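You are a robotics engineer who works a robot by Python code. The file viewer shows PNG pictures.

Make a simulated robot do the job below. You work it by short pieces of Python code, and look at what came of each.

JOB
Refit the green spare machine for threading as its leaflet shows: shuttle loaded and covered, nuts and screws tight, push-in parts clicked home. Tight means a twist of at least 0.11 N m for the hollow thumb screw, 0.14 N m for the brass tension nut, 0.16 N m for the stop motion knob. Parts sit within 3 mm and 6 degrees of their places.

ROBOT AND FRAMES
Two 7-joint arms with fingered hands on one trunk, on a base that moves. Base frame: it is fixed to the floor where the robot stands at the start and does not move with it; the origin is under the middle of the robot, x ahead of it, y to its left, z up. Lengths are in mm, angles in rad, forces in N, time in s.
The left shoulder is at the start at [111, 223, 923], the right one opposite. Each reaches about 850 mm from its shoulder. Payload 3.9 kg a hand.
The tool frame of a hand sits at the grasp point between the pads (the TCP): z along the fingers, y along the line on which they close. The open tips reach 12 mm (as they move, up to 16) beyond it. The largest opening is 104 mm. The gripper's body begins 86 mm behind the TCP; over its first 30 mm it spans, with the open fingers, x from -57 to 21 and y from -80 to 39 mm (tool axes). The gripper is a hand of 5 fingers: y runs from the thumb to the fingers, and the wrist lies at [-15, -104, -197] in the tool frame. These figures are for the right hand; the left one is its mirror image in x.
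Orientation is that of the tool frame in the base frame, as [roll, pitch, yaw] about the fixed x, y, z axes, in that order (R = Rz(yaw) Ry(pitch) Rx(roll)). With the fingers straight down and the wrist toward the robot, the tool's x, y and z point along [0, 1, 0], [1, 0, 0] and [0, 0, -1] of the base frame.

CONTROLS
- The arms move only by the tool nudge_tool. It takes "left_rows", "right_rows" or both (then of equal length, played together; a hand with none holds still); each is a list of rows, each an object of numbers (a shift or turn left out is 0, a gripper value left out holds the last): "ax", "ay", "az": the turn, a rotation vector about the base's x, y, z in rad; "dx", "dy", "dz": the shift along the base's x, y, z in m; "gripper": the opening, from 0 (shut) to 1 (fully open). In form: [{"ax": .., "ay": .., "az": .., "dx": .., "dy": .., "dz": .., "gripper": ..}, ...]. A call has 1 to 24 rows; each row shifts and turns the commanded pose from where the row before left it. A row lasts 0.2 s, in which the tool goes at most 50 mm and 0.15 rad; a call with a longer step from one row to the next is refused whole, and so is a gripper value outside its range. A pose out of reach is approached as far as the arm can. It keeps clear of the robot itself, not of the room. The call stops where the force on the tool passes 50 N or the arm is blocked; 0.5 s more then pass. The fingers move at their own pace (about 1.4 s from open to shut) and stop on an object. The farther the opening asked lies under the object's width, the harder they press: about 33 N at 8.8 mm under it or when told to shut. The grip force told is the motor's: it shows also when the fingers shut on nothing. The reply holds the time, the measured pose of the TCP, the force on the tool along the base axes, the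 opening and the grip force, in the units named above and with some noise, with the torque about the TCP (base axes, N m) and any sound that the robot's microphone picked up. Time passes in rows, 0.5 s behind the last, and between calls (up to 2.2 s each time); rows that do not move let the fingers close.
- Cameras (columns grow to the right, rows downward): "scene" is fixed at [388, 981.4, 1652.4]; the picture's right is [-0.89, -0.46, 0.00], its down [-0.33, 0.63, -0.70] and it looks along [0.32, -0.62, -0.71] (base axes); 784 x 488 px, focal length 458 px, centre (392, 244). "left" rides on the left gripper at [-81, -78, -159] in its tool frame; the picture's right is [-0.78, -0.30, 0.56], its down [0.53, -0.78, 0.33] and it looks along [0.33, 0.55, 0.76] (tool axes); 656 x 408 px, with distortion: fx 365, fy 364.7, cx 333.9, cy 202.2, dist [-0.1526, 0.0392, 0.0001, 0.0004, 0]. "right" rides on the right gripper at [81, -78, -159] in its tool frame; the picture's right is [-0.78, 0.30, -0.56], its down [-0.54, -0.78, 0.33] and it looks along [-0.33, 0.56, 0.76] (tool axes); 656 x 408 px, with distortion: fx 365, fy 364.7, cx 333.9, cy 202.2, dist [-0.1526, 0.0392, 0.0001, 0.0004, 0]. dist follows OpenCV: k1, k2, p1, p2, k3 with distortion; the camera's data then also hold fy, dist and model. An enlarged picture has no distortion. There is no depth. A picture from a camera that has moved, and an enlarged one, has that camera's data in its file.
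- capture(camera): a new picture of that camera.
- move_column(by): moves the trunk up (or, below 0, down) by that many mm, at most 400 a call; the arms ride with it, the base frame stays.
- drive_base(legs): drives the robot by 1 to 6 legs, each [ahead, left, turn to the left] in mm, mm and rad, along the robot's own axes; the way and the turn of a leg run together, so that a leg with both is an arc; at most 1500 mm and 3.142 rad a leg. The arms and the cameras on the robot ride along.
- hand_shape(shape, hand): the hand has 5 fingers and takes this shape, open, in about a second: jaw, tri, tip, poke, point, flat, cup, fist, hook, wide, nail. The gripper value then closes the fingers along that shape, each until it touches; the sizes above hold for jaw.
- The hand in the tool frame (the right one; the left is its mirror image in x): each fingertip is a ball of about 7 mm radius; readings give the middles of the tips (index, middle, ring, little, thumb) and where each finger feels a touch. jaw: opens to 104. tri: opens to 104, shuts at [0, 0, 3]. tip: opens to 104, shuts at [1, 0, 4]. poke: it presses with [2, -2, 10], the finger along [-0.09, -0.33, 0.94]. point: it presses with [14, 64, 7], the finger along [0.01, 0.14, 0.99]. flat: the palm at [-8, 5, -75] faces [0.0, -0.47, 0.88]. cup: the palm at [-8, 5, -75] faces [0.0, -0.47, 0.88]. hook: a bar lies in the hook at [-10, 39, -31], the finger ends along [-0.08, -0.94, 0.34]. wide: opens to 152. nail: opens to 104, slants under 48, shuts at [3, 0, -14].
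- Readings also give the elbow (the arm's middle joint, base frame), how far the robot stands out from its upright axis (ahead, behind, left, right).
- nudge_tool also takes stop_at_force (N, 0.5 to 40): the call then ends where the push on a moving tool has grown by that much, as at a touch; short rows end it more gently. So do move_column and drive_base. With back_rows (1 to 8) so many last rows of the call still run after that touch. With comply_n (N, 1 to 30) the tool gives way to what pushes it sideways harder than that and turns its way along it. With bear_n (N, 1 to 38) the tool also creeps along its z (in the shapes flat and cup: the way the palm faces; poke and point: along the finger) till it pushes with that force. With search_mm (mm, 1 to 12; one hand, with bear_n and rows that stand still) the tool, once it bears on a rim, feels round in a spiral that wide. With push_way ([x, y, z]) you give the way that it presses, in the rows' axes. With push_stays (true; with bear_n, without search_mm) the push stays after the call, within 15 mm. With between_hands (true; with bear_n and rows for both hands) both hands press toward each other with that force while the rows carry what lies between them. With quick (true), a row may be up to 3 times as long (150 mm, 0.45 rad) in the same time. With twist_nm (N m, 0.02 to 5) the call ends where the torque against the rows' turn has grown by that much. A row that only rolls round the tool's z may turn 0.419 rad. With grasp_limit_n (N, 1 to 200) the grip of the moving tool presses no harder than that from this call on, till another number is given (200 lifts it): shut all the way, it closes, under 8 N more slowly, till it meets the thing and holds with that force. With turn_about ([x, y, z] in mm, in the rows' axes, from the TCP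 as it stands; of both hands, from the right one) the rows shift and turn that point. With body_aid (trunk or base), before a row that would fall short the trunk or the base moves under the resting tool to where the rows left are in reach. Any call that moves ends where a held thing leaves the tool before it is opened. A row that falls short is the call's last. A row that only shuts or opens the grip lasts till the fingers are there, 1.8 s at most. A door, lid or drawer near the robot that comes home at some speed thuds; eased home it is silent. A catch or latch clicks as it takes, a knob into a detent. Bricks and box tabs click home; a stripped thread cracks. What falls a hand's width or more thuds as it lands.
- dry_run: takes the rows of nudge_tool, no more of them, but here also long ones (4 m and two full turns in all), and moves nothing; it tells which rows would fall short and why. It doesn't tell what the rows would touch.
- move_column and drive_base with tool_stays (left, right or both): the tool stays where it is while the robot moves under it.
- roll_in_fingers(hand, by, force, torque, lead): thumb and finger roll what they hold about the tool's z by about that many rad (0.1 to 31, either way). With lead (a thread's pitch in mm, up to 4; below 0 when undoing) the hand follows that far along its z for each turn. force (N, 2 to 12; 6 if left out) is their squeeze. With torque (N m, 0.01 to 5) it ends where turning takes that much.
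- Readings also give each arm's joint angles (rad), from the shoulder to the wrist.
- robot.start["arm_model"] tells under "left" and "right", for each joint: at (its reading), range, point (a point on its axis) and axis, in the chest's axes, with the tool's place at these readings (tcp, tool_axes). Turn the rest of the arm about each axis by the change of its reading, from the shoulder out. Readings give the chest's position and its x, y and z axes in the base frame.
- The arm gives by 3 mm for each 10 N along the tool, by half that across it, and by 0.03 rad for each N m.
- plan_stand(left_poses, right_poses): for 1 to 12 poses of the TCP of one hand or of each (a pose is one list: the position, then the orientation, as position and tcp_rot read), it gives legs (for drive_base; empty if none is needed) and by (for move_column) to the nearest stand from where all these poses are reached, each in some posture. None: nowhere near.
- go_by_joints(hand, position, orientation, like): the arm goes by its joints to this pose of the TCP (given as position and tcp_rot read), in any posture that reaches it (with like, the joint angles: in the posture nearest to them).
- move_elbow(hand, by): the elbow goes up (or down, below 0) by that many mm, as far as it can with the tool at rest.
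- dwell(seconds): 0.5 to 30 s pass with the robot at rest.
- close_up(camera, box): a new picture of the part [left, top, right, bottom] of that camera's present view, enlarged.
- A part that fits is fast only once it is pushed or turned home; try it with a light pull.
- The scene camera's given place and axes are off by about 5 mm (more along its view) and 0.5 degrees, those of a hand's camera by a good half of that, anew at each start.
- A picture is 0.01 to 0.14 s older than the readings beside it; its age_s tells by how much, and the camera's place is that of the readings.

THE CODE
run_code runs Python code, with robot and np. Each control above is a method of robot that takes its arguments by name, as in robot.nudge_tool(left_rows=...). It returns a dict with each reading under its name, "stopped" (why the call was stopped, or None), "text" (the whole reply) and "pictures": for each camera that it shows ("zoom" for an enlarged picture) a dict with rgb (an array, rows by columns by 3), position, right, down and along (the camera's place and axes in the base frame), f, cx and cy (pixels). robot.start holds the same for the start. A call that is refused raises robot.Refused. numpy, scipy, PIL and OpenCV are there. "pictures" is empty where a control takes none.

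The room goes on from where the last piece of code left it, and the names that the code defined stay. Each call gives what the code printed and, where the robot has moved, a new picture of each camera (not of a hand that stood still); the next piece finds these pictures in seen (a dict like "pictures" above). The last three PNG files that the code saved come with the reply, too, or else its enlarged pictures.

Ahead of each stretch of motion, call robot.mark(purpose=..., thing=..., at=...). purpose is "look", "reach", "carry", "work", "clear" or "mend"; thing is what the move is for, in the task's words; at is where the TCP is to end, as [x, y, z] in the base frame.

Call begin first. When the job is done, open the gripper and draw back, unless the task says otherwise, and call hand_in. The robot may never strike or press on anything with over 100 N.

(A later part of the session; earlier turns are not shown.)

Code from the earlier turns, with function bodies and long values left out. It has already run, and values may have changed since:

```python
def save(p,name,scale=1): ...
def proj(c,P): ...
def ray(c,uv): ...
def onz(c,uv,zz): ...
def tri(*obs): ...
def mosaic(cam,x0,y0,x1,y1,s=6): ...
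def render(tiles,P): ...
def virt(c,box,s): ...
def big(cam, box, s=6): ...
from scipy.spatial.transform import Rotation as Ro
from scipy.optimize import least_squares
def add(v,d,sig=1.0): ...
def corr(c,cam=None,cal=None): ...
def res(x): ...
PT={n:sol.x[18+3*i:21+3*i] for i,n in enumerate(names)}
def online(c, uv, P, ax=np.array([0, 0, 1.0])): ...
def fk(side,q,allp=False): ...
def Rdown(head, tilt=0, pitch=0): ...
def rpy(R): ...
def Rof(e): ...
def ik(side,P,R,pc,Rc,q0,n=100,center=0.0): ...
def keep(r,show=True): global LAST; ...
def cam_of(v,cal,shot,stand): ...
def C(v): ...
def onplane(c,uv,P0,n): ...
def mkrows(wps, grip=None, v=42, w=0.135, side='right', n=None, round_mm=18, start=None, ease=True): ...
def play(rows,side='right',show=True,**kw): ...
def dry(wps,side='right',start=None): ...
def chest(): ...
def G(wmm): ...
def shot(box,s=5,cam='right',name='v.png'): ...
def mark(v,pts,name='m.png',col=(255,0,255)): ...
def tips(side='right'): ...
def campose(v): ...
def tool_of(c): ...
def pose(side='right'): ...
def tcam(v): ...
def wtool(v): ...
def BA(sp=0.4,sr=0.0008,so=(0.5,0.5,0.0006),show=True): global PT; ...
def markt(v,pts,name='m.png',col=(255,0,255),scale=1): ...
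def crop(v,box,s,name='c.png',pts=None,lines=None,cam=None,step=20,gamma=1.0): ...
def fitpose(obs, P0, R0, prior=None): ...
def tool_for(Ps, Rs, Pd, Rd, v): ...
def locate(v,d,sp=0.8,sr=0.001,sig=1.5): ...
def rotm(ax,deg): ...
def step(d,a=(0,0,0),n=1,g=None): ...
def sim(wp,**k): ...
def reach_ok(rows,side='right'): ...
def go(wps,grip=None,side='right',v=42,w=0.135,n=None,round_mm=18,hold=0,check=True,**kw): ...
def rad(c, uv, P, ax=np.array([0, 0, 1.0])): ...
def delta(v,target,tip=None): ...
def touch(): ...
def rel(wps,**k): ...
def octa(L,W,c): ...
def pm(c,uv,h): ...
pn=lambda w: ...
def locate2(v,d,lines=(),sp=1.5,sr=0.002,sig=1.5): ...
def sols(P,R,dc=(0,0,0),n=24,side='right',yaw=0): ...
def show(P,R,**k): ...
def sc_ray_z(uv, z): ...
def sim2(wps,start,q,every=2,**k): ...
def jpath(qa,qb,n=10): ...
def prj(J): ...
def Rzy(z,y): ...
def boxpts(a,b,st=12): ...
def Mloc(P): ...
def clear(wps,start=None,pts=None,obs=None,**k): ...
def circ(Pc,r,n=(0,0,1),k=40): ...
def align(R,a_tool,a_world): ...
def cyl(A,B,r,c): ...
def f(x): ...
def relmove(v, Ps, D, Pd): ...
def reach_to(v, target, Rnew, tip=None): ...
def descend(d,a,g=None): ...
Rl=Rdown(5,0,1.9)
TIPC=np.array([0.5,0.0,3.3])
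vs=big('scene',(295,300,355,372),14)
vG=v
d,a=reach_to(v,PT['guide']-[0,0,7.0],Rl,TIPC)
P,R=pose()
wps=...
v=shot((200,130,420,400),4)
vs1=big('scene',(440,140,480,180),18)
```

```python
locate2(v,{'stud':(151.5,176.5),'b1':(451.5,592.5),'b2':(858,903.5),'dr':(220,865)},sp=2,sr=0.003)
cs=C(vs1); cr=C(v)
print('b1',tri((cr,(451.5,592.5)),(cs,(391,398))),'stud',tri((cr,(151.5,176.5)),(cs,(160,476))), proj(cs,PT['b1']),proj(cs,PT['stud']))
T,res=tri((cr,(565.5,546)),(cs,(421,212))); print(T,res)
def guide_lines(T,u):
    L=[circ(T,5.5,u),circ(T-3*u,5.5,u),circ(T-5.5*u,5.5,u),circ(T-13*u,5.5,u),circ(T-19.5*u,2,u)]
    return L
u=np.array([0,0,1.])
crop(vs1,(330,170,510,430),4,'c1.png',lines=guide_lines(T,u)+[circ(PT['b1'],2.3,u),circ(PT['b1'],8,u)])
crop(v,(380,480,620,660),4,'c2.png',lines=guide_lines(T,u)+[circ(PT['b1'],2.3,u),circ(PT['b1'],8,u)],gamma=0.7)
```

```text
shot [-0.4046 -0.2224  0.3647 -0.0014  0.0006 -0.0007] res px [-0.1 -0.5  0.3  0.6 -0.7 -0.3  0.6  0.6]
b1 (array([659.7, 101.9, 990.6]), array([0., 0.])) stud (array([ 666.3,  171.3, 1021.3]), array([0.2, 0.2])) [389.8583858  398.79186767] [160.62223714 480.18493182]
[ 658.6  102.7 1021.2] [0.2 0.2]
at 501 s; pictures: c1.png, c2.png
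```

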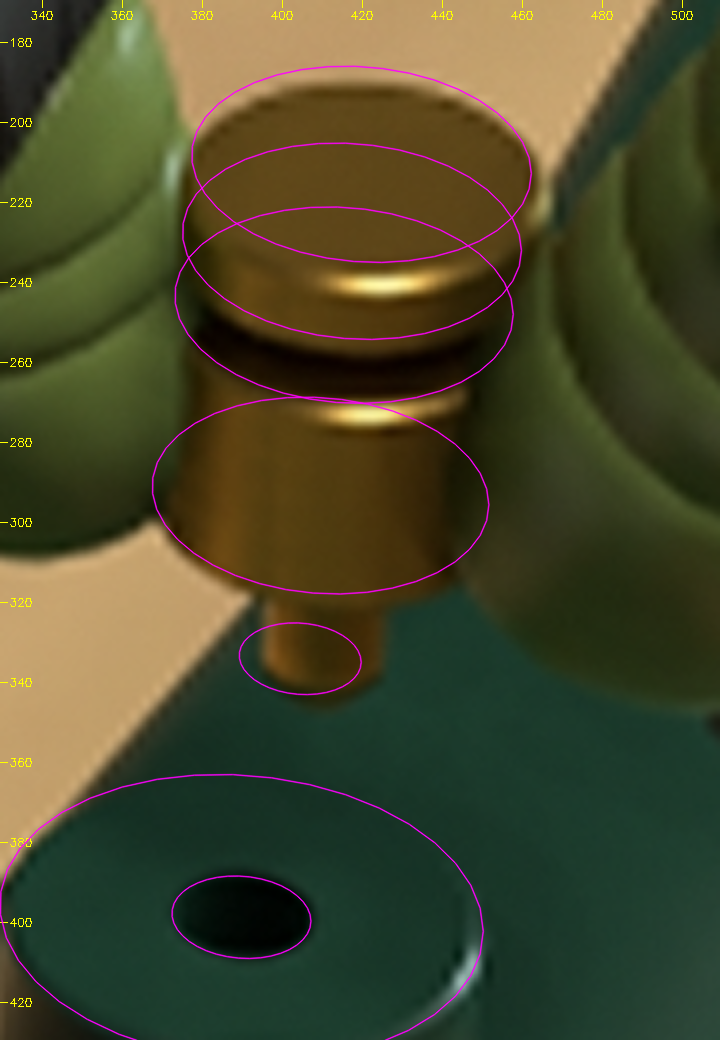

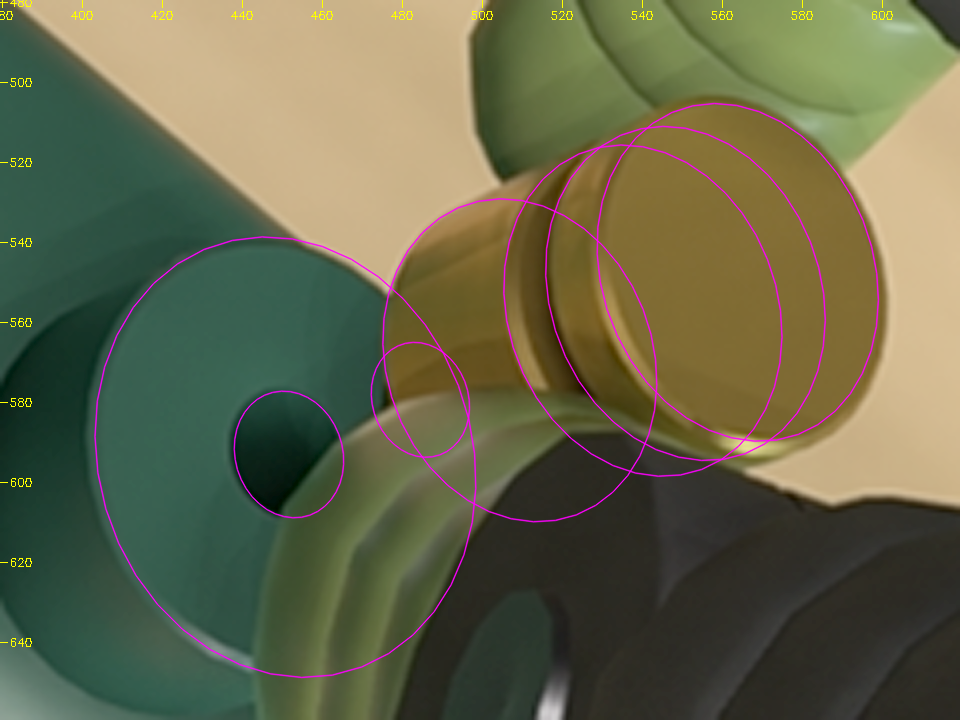

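```python
def fitcyl(obs,T0,u0=(0,0,1),prior=0.15,extra=None):
    # obs: list of (view cam, kind, depth h below T (or (h0,h1)), radius, uv list); kind 'c' circle, 's' silhouette, 'p' axis point
    u0=np.array(u0,float); u0/=np.linalg.norm(u0); e1=np.cross(u0,[0.3,0.9,0.1]); e1/=np.linalg.norm(e1); e2=np.cross(u0,e1)
    ex=extra or {}; keys=list(ex)
    def un(x):
        u=u0+x[3]*e1+x[4]*e2; return x[:3],u/np.linalg.norm(u),dict(zip(keys,x[5:]))
    def f(x):
        T,u,E=un(x); r=[]
        a=np.cross(u,e1); a/=np.linalg.norm(a); b=np.cross(u,a); th=np.linspace(0,2*np.pi,721)
        for c,kind,h,rad_,uvs in obs:
            h=eval(h,{},E) if isinstance(h,str) else h; rad_=eval(rad_,{},E) if isinstance(rad_,str) else rad_
            Q=T-h*u; mm=np.linalg.norm(Q-c['position'])/c['f']
            for uv in uvs:
                if kind=='c':
                    pts=proj(c,Q+rad_*(np.outer(np.cos(th),a)+np.outer(np.sin(th),b))); dd=np.linalg.norm(pts-uv,axis=1); i=int(dd[:-1].argmin())
                    t=pts[i+1]-pts[i-1 if i else -2]; n=np.array([t[1],-t[0]])/np.linalg.norm(t); n*=np.sign(n@(pts[i]-proj(c,Q))); r.append((uv-pts[i])@n*mm)
                elif kind=='s':
                    d=ray(c,uv); n=np.cross(d,u); n/=np.linalg.norm(n); r.append(abs((Q-c['position'])@n)-rad_)
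                else: r+=list((proj(c,Q)-uv)*mm)
        return np.r_[np.array(r)/0.15,x[3:5]/prior,[(E[k]-ex[k][0])/ex[k][1] for k in keys]]
    s=least_squares(f,np.r_[T0,0,0,[ex[k][0] for k in keys]],x_scale=[1,1,1,.05,.05]+[1]*len(keys)); T,u,E=un(s.x)
    print('T',T.round(2),'u',u.round(3),{k:round(float(x),2) for k,x in E.items()},'res',(s.fun[:-2-len(keys)]*0.15).round(2))
    return T,u,E
obs=[(cs,'c',0.2,'r',[(418,190.5),(390,196),(450,199)]),(cs,'s',0,'r',[(377,212),(464.5,222),(369,295)]),(cs,'c','L','r',[(412,321),(385,313),(438,318)]),
     (cs,'s',0,'rs',[(395.3,330),(425.5,330)]),(cs,'c','L+ls','rs-0.5',[(411,347)]),
     (cr,'c',0.2,'r',[(559,503.5),(601,555),(590,520),(590,586)]),(cr,'s',0,'r',[(505,525),(530,512)]),(cr,'c','L','r',[(476,565),(482,543)])]
T,u,E=fitcyl(obs,T,extra={'r':(5.7,0.5),'L':(13,0.5),'rs':(2,0.3),'ls':(6.5,1.5)})
tipP=T-(E['L']+E['ls'])*u; b1=tri((cr,(451.5,592.5)),(cs,(391,398)))[0]; print(tipP.round(2),b1,(b1-tipP).round(2))
L=[circ(T,E['r'],u),circ(T-E['L']*u,E['r'],u),circ(tipP,1.5,u)]
crop(vs1,(330,170,510,430),4,'c1.png',lines=L); crop(v,(380,480,620,660),4,'c2.png',lines=L,gamma=0.7);
```

```text
T [ 658.73  102.46 1020.47] u [0.034 0.024 0.999] {'r': 5.9, 'L': 12.58, 'rs': 1.98, 'ls': 7.47} res [-0.24 -0.23 -0.3  -0.46  0.04 -0.19  0.09 -0.12  0.2  -0.03  0.02  0.01  0.23  0.22  0.52  0.12  0.26  0.24 -0.32 -0.08]
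[ 658.06  101.98 1000.44] [659.7 101.9 990.6] [ 1.64 -0.08 -9.84]
at 501 s; pictures: c1.png, c2.png
```

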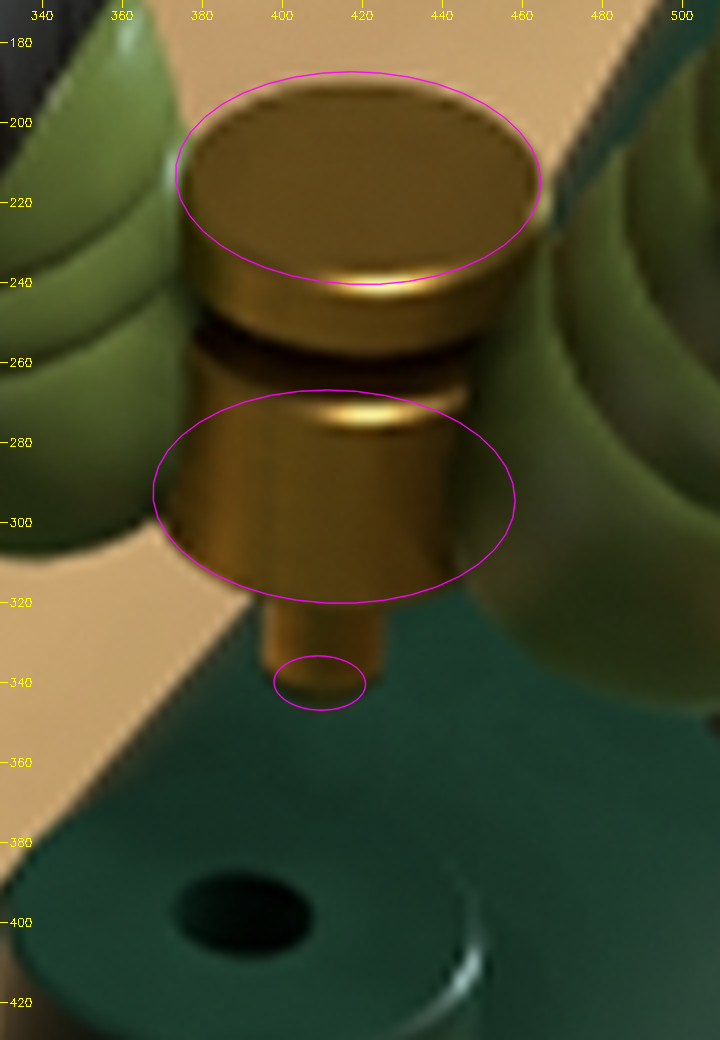

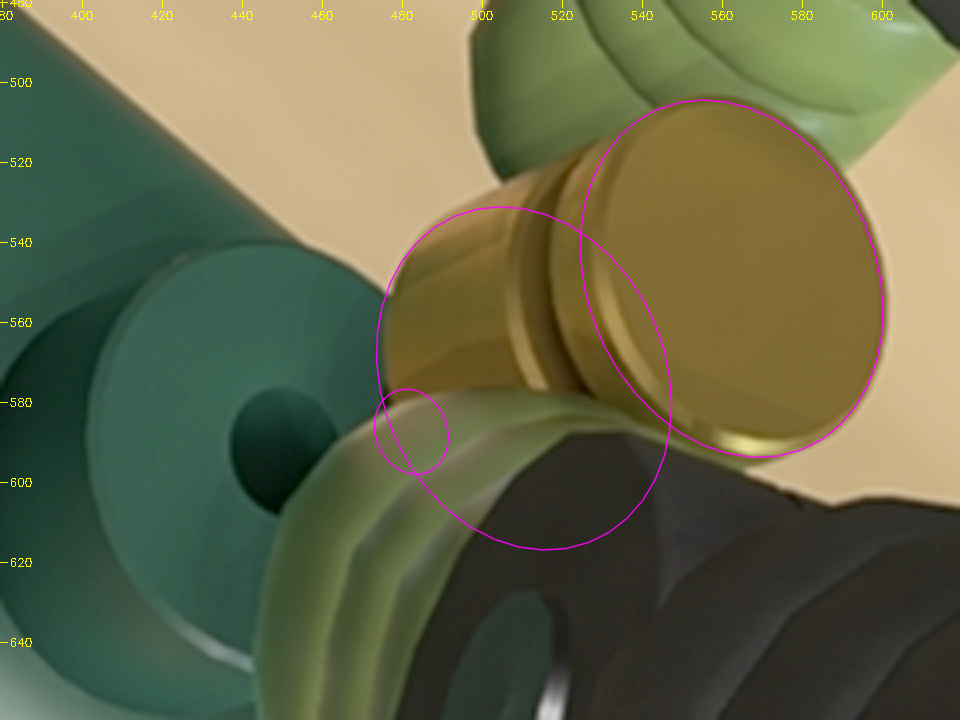

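```python
D=Ro.from_rotvec(np.cross(u,[0,0,1])*0.9).as_matrix()
d,a=relmove(v,tipP,D,b1+[0,0,1.2]); print(d.round(2),a.round(3))
play(step([d[0],d[1],d[2]*0.65],a)+step([0,0,d[2]*0.35])+[{}],stop_at_force=2)
v=shot((200,130,420,400),4,name=None); vs1=big('scene',(440,140,480,180),18)
crop(vs1,(330,210,510,450),4,'c1.png'); crop(v,(380,480,620,660),4,'c2.png',gamma=0.7);
```

```text
[ 1.19 -0.4  -8.62] [ 0.022 -0.03   0.   ]
t 502.0 P [662.0, 99.6, 1006.5] rot [3.075, -0.02, 1.657] F [0.1, -0.2, 0.6] T [0.0, -0.01, -0.01] w 3.3 g 6.1 | stop: None | ["right joints allow a turn about the tool's z of: [3.316, -1.571]"]
at 502 s; pictures: scene, right, c1.png, c2.png
```

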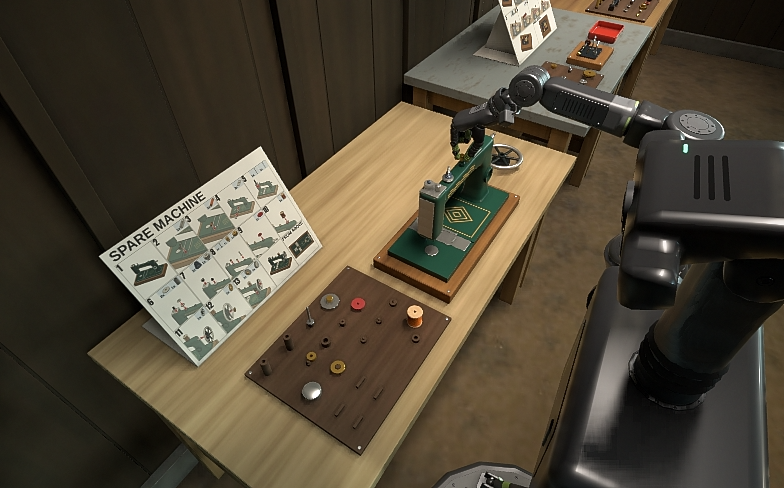

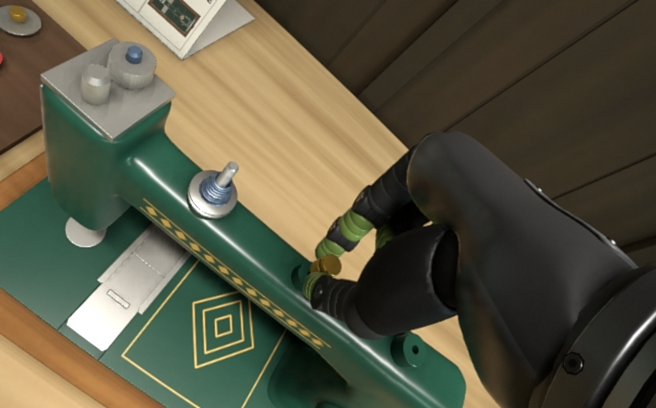

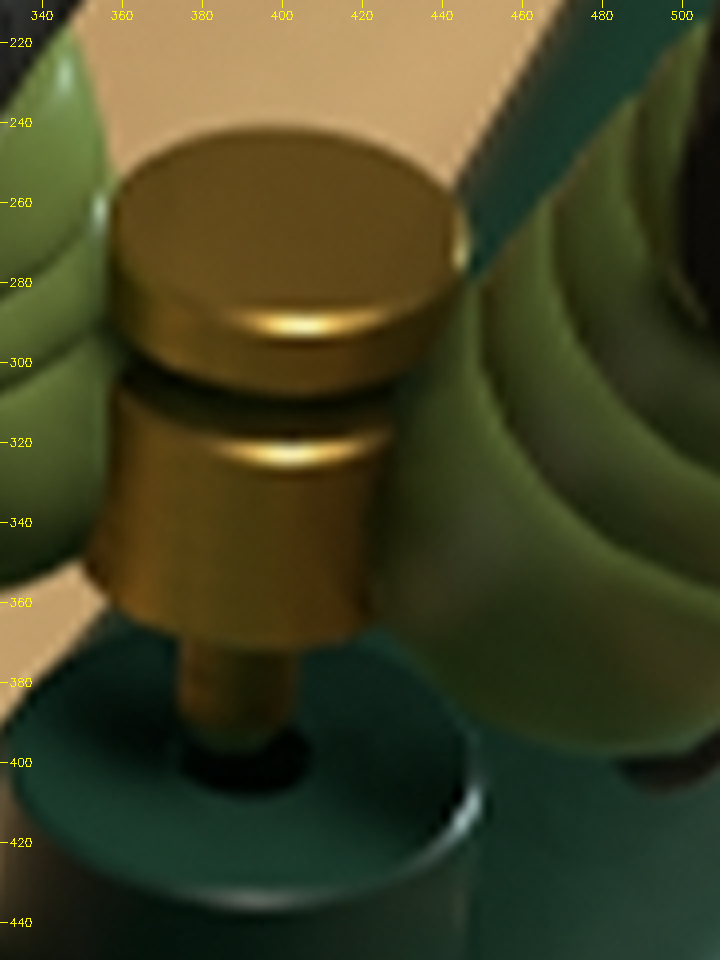

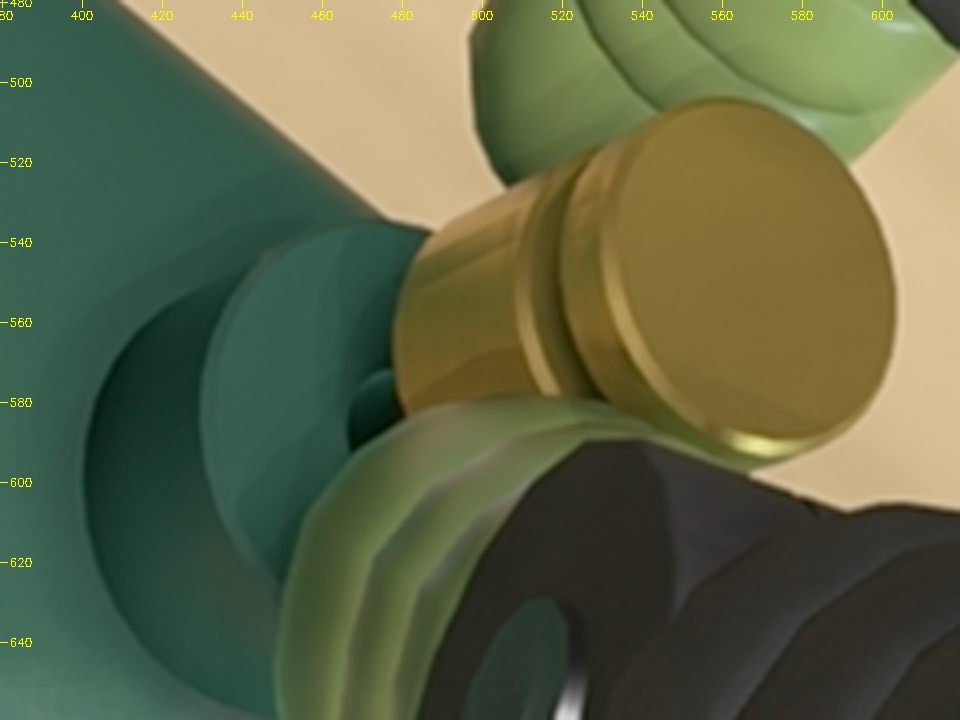

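```python
play(step([-0.3,-0.1,-0.8])+step([0,0,-9.0],n=6),stop_at_force=3.5); touch()
v=shot((200,130,420,400),4,name=None); vs1=big('scene',(440,140,480,180),18)
crop(vs1,(330,230,510,470),4,'c1.png'); crop(v,(380,480,620,660),4,'c2.png',gamma=0.7);
```

```text
t 504.3 P [662.6, 100.4, 999.0] rot [3.075, -0.02, 1.657] F [-1.6, 0.7, 0.9] T [0.02, 0.07, -0.01] w 3.3 g 6.1 | stop: stopped in row 7 (right hand): the force on the tool changed by as much as was asked; the commanded pose now lies on the row's line, as far along as the tool got | ["right joints allow a turn about the tool's z of: [3.316, -1.571]", 'heard: snap', "stopped in row 7 (right hand): the force on the tool changed by as much as was asked; the commanded pose now lies on the row's line, as far along as the tool got"]
   tips [[1.5, 8.0, 5.6], [0.8, -13.4, 3.1]] touch [[2.1, 3.9, 5.3], None, None, None, [0.4, -8.3, 4.4]]
at 504 s; pictures: scene, right, c1.png, c2.png
```

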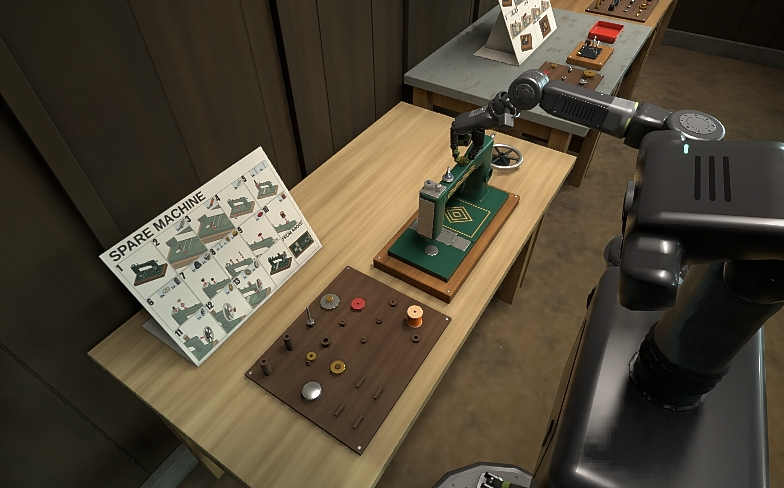

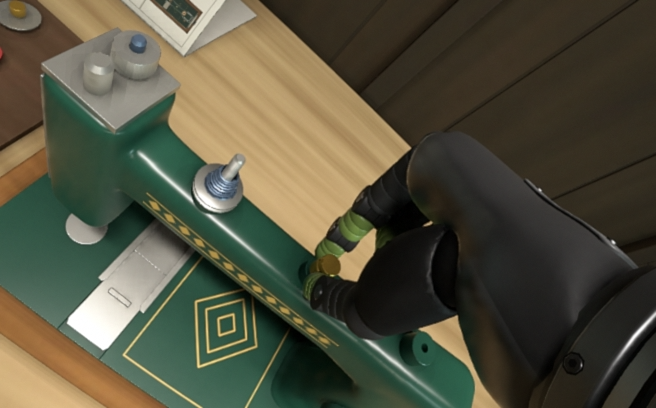

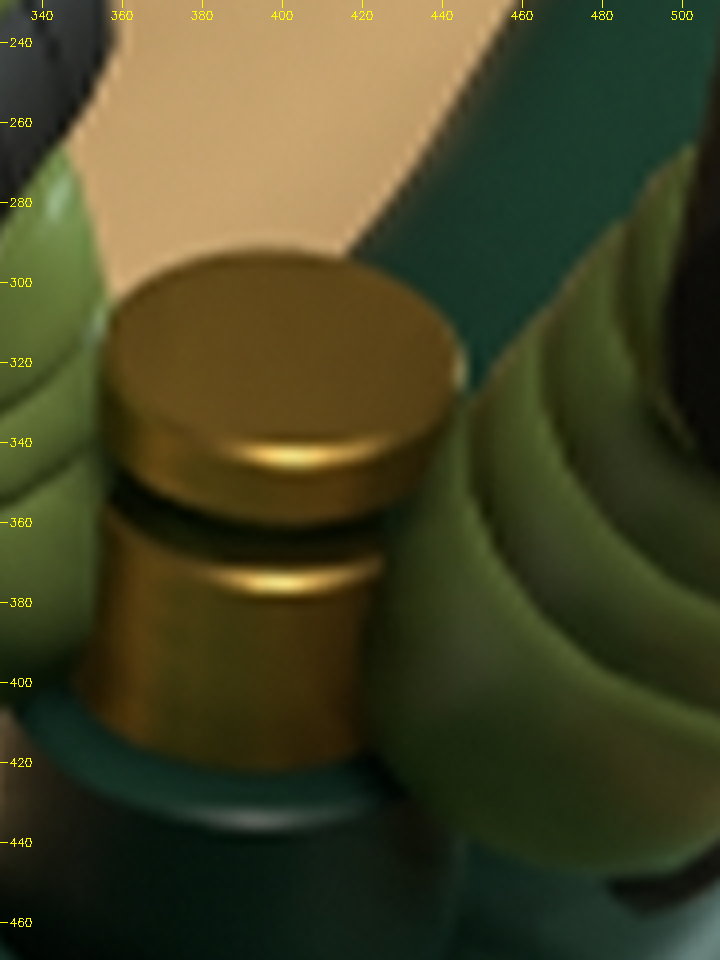

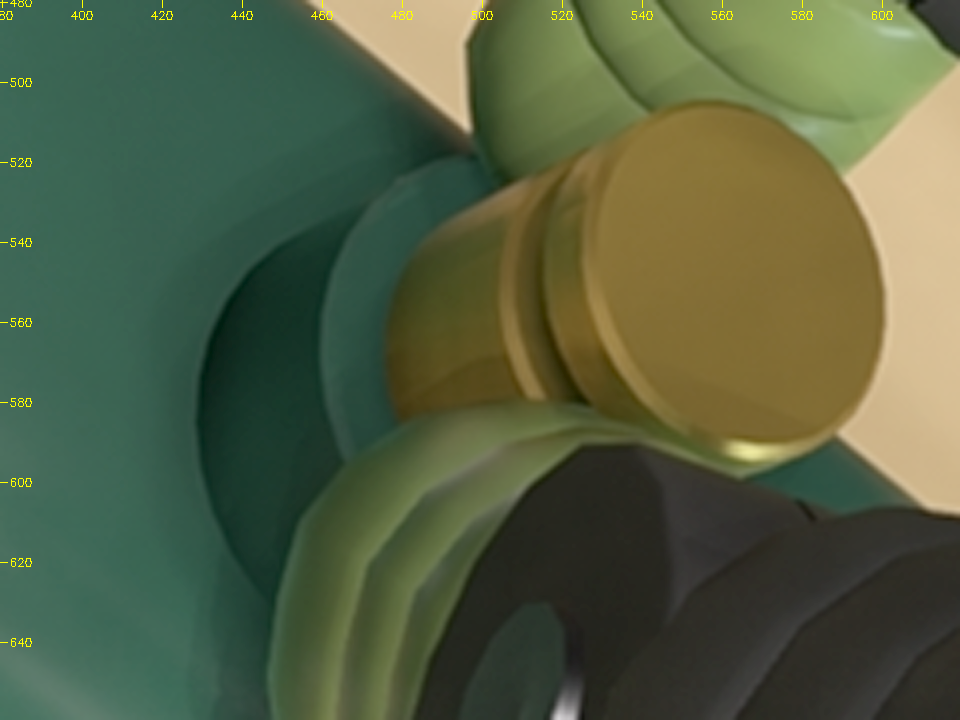

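```python
robot.mark(purpose='work',thing='brass guide post',at=[662,100,1000])
play(step([0,0,2.4],n=3)+[{}]*2,stop_at_force=3); touch()
vs1=big('scene',(440,140,480,180),18)
crop(vs1,(330,230,510,470),4,'c1.png');
```

```text
t 505.6 P [662.7, 100.4, 999.5] rot [3.075, -0.02, 1.657] F [-0.8, 1.1, -2.0] T [-0.02, -0.02, 0.02] w 3.2 g 6.0 | stop: stopped in row 4 (right hand): the force on the tool changed by as much as was asked; the commanded pose now lies on the row's line, as far along as the tool got | ["right joints allow a turn about the tool's z of: [3.316, -1.571]", "stopped in row 4 (right hand): the force on the tool changed by as much as was asked; the commanded pose now lies on the row's line, as far along as the tool got"]
   tips [[1.5, 8.0, 5.6], [0.8, -13.4, 3.1]] touch [[2.2, 4.1, 5.3], None, None, None, [0.5, -7.9, 3.0]]
at 506 s; pictures: scene, c1.png
```

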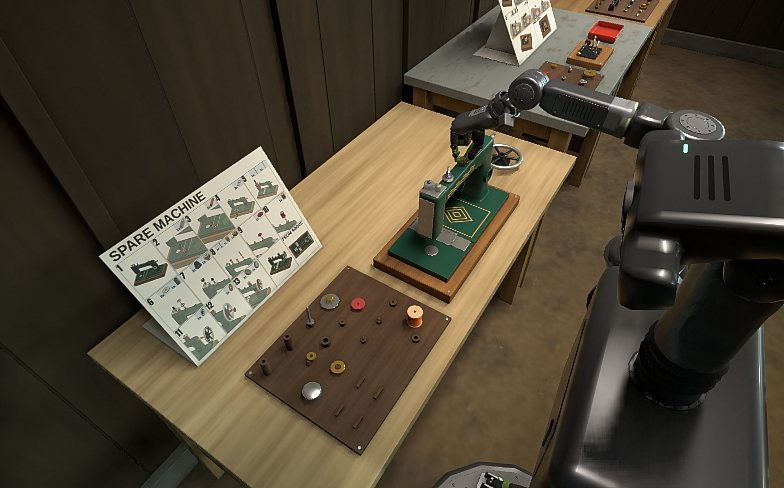

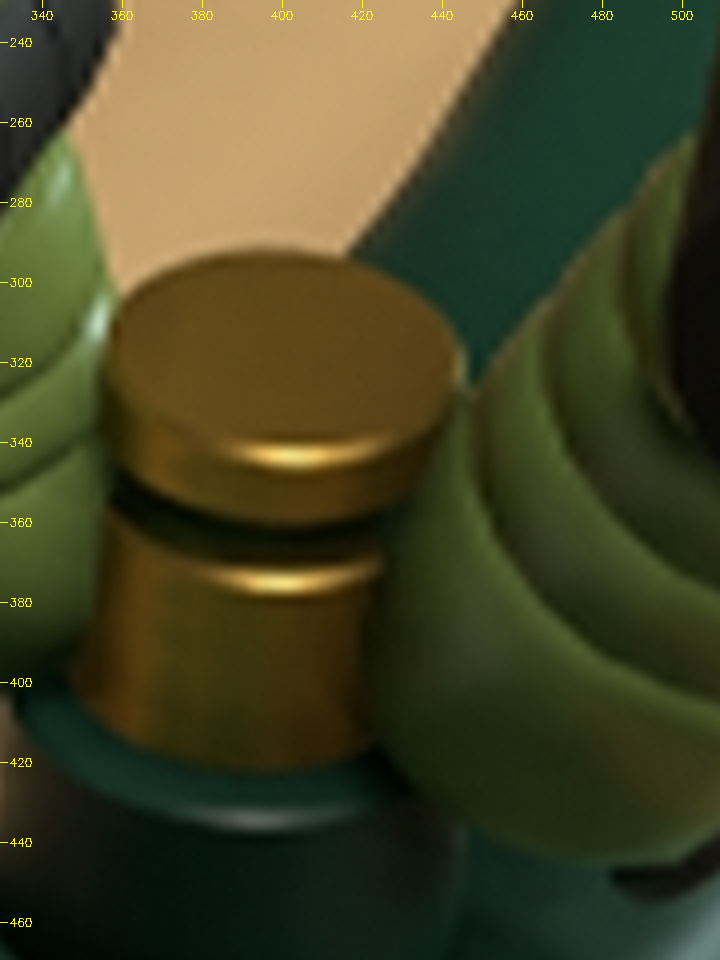

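```python
P,R=pose()
robot.mark(purpose='clear',thing='brass guide post',at=(P+[0,0,28]).round().tolist())
play([{'gripper':G(24)},{}]+step([0,0,8])+step([0,0,20]))
robot.mark(purpose='reach',thing='spool pin',at=[827,543,812])
wps=[((672,150,1054),None),((715,320,1050),None),((812,515,905),Rl),((827.5,542.5,856),Rl)]
clear(wps)
go(wps)
v=shot((150,60,420,400),3.5); mark(v,{k:PT[k] for k in ['pin','nut','h1','h2','peg','tbl','cover']})
```

```text
t 507.9 P [662.3, 98.8, 1028.7] rot [3.075, -0.02, 1.657] F [0.6, 1.3, -0.4] T [-0.02, 0.01, 0.0] w 24.6 g 0.1 | stop: None | ["right joints allow a turn about the tool's z of: [1.745, -1.396]"]
clearance {}
t 512.0 P [829.1, 542.1, 855.7] rot [3.111, 0.001, 1.656] F [0.3, -0.7, 0.3] T [-0.02, 0.0, 0.0] w 24.5 g 0.1 | stop: None | ["right joints allow a turn about the tool's z of: [2.094, -1.92]"]
  err [-1.2  0.1  0.5] [-0.001  0.005 -0.002] q [1.154, 0.548, -1.206, 1.59, 0.648, -1.239, 0.922] elb [525.6, 283.0, 1027.3]
pin [621.4 780.8]; h1 [240.8 542. ]; cover [ 760.3 1037. ];
at 512 s; pictures: scene, right, v.png, m.png
```

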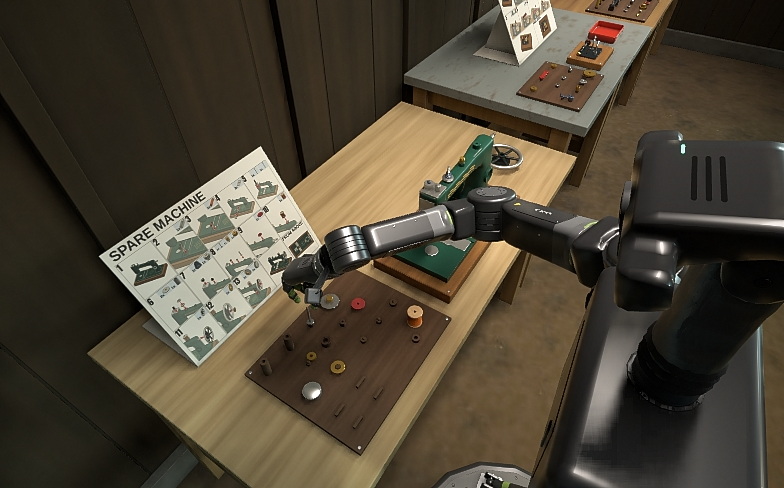

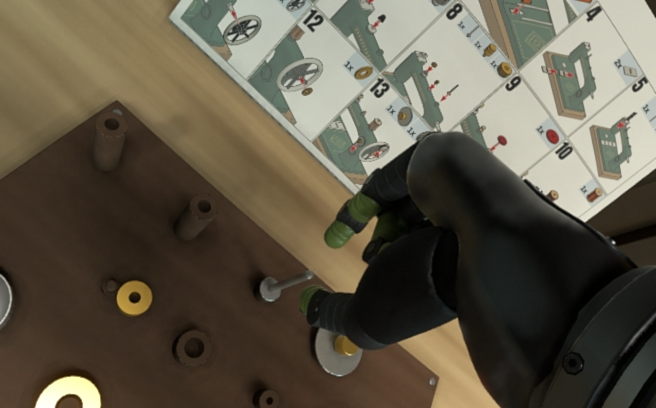

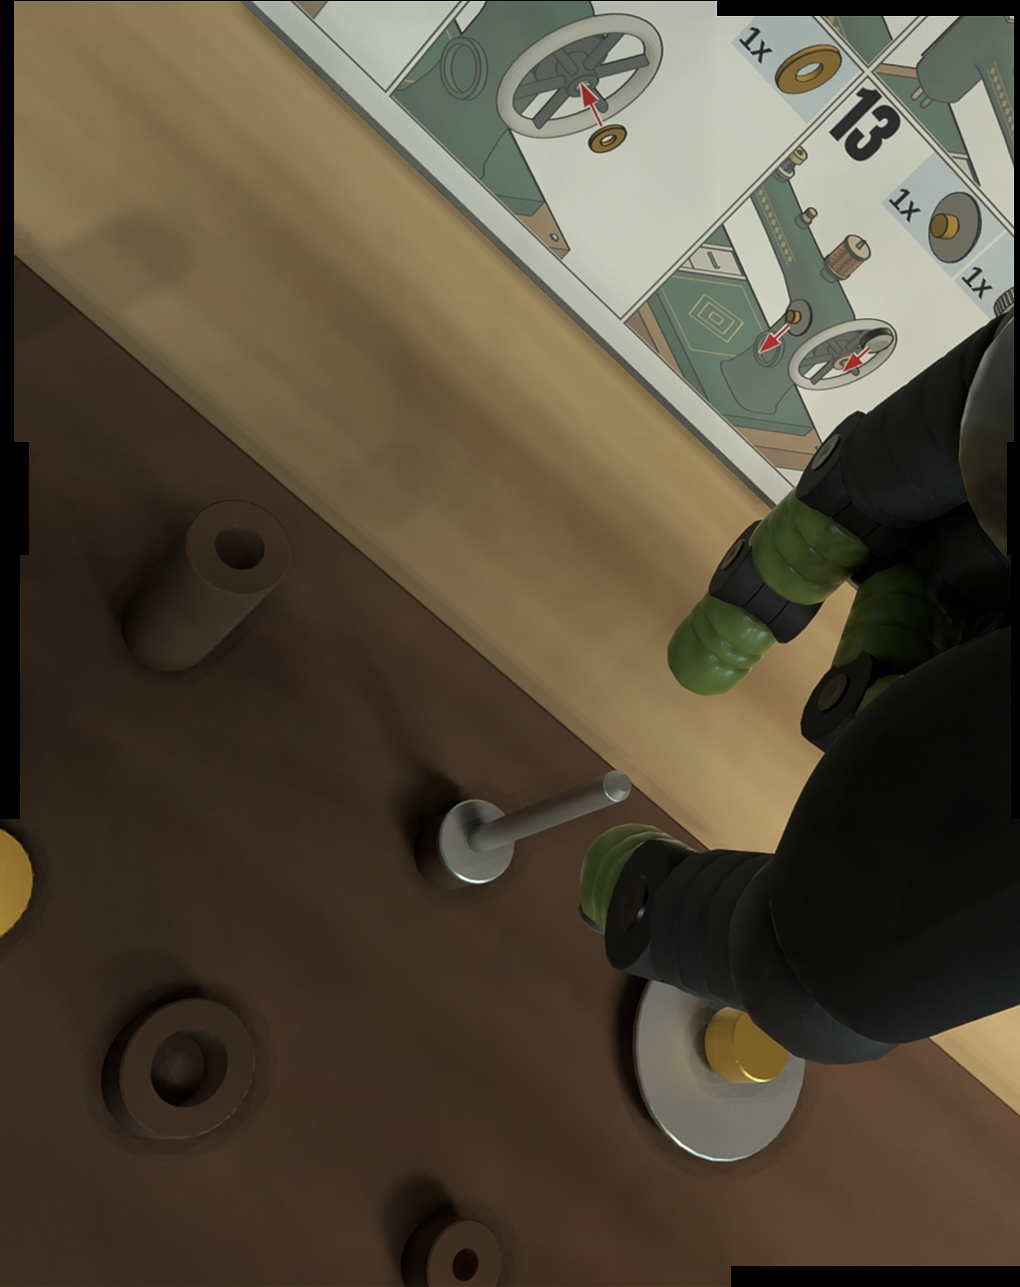

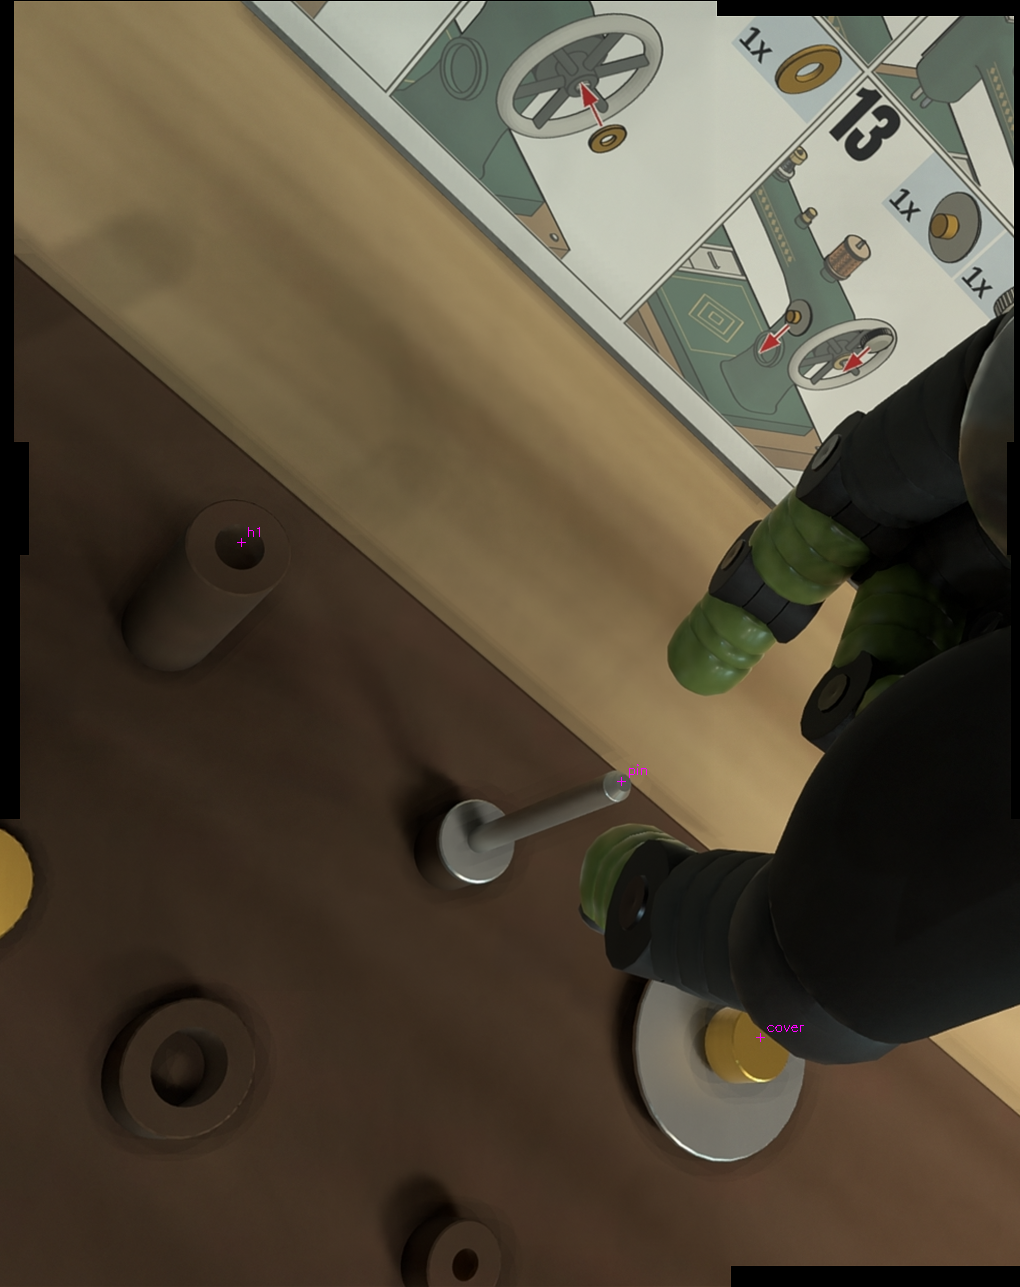

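```python
PT['pinf']=np.array([827.5,542.7,782.7]); PT['pin']=np.array([827.1,542.6,836.8]); PT['gh']=np.array([763.8,508.4,781.2])
locate2(v,{'pin':(618,786),'pinf':(478,840.5),'h1':(240,548),'gh':(465,1264)},sp=2,sr=0.003)
A=tri((C(v),(618,786)),(C(vs),(169,103)),(C(vG),(687.5,271))); B=tri((C(v),(478,840.5)),(C(vs),(215,303)),(C(vG),(553,383.5))); print(A,B)
tgt=(A[0]+B[0])/2
d,a=reach_to(v,tgt,Rl,np.array([0.7,-0.9,3.8])); print(tgt,d.round(1),a.round(3))
vP=v
play(descend(d,a)+[{}]+[{'gripper':0}]+[{}]*2,grasp_limit_n=3.8); touch()
v=shot((200,130,420,400),4); vs2=big('scene',(292,290,332,335),16); save(vs2,'vs.png')
```

```text
shot [ 0.6014 -0.783  -0.2418  0.0009 -0.0014  0.0007] res px [ 2.   0.  -1.6  0.2 -0.3  0.3 -0.3 -0.6]
(array([827.1, 542.7, 836.8]), array([0.2, 0.3, 0.1])) (array([827.9, 542.3, 782.2]), array([0.1, 0.1, 0.1]))
[827.5 542.5 809.5] [  1.2  -0.8 -43.9] [-0.    -0.005  0.002]
t 514.7 P [829.2, 541.3, 813.0] rot [3.107, 0.0, 1.664] F [-0.1, 0.1, 0.4] T [-0.01, -0.03, -0.04] w 0.0 g 3.9 | stop: None | ["right joints allow a turn about the tool's z of: [1.92, -1.92]"]
   tips [[1.6, 8.4, 4.6], [-0.4, -6.9, 3.2]] touch [[0.8, 4.6, 3.7], None, None, None, [0.3, -0.5, 3.9]]
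at 515 s; pictures: scene, right, v.png, vs.png
```

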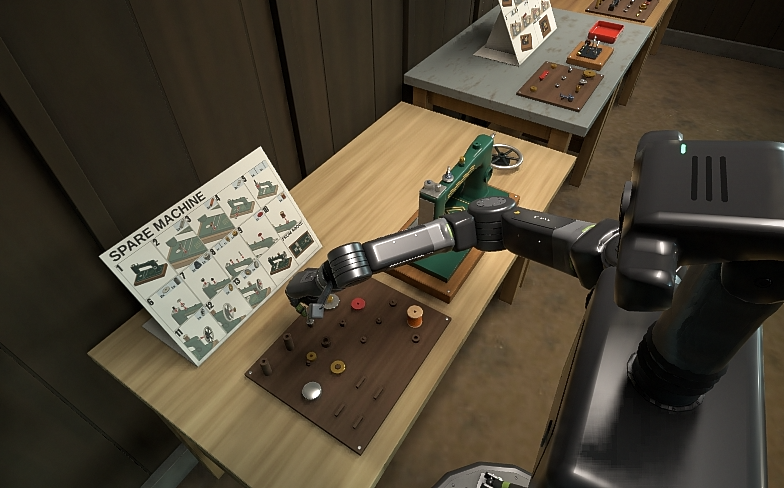

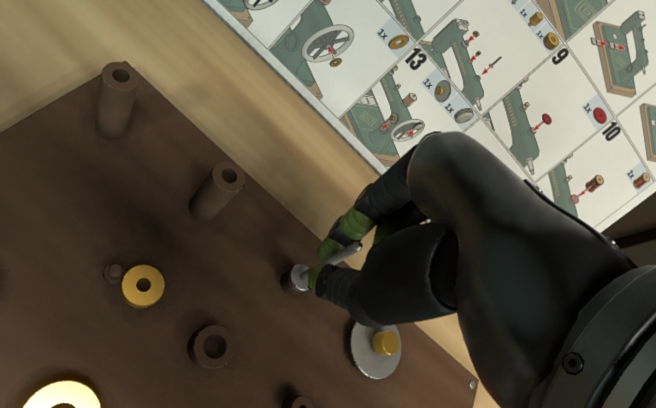

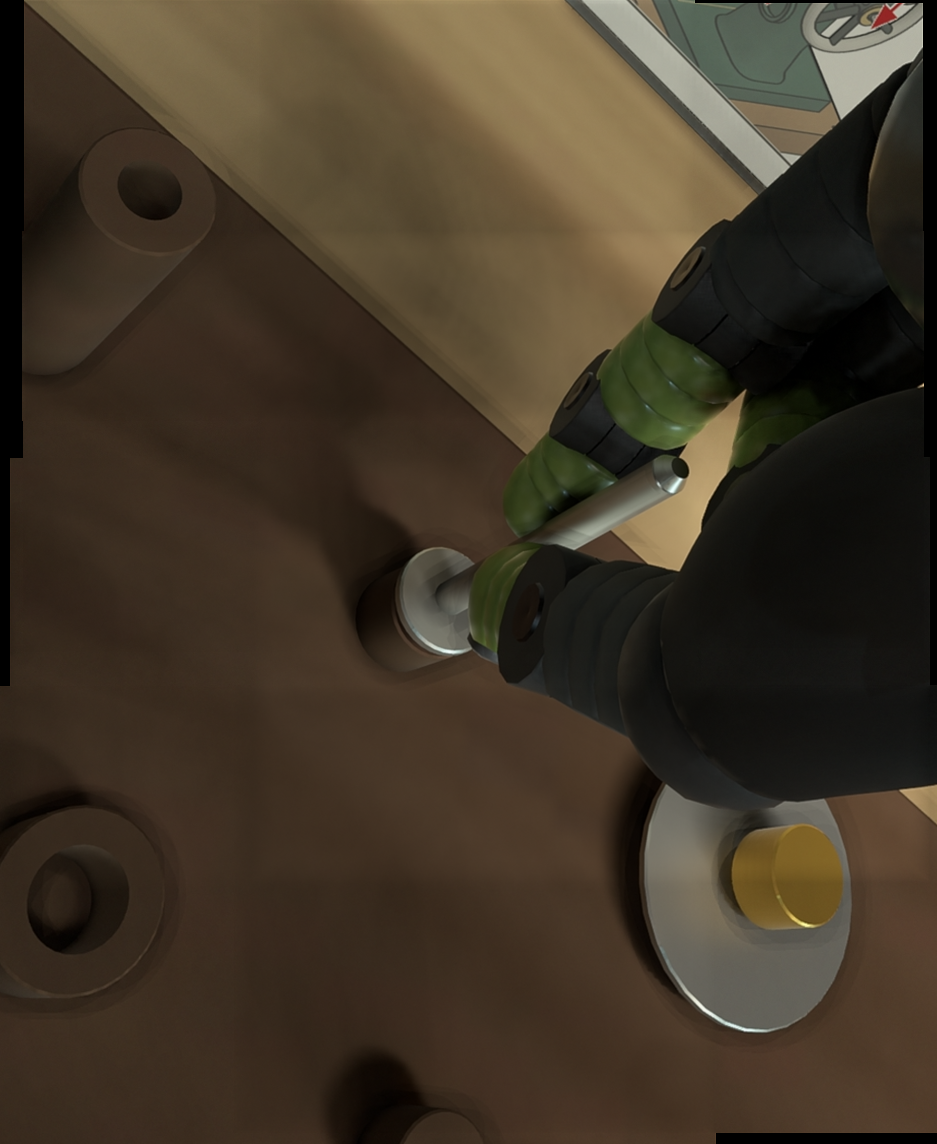

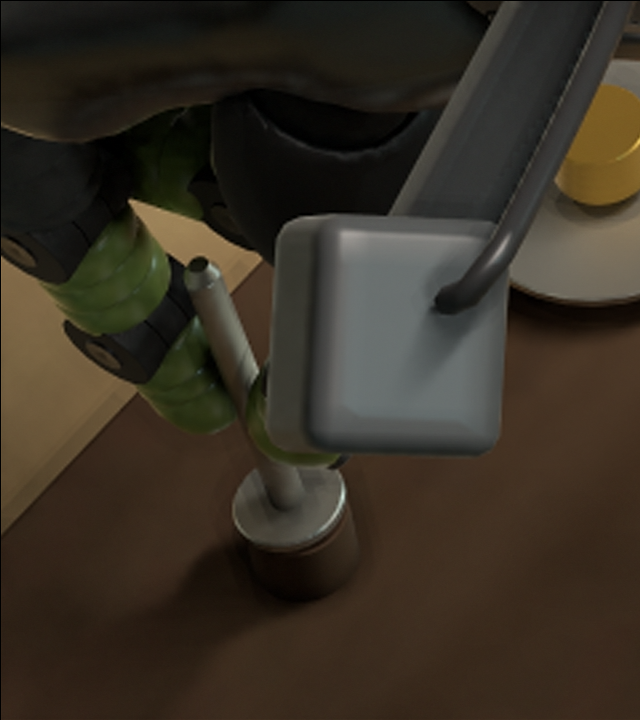

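```python
robot.mark(purpose='carry',thing='spool pin',at=[652,22,1030])
play(step([0.5,0,4])+step([0.5,0,8])+step([0,0,14]),stop_at_force=3); touch()
v=shot((200,130,420,400),4); vs2=big('scene',(288,280,328,335),14); save(vs2,'vs.png')
```

```text
t 516.2 P [831.8, 542.3, 838.7] rot [3.105, 0.0, 1.663] F [-0.4, 0.8, -0.1] T [0.0, 0.01, -0.01] w 0.0 g 3.6 | stop: None | ["right joints allow a turn about the tool's z of: [2.094, -1.92]"]
   tips [[1.6, 8.4, 4.6], [-0.4, -6.9, 3.2]] touch [[1.2, 3.6, 4.4], None, None, None, [-0.3, -0.9, 3.7]]
at 516 s; pictures: scene, right, v.png, vs.png
```

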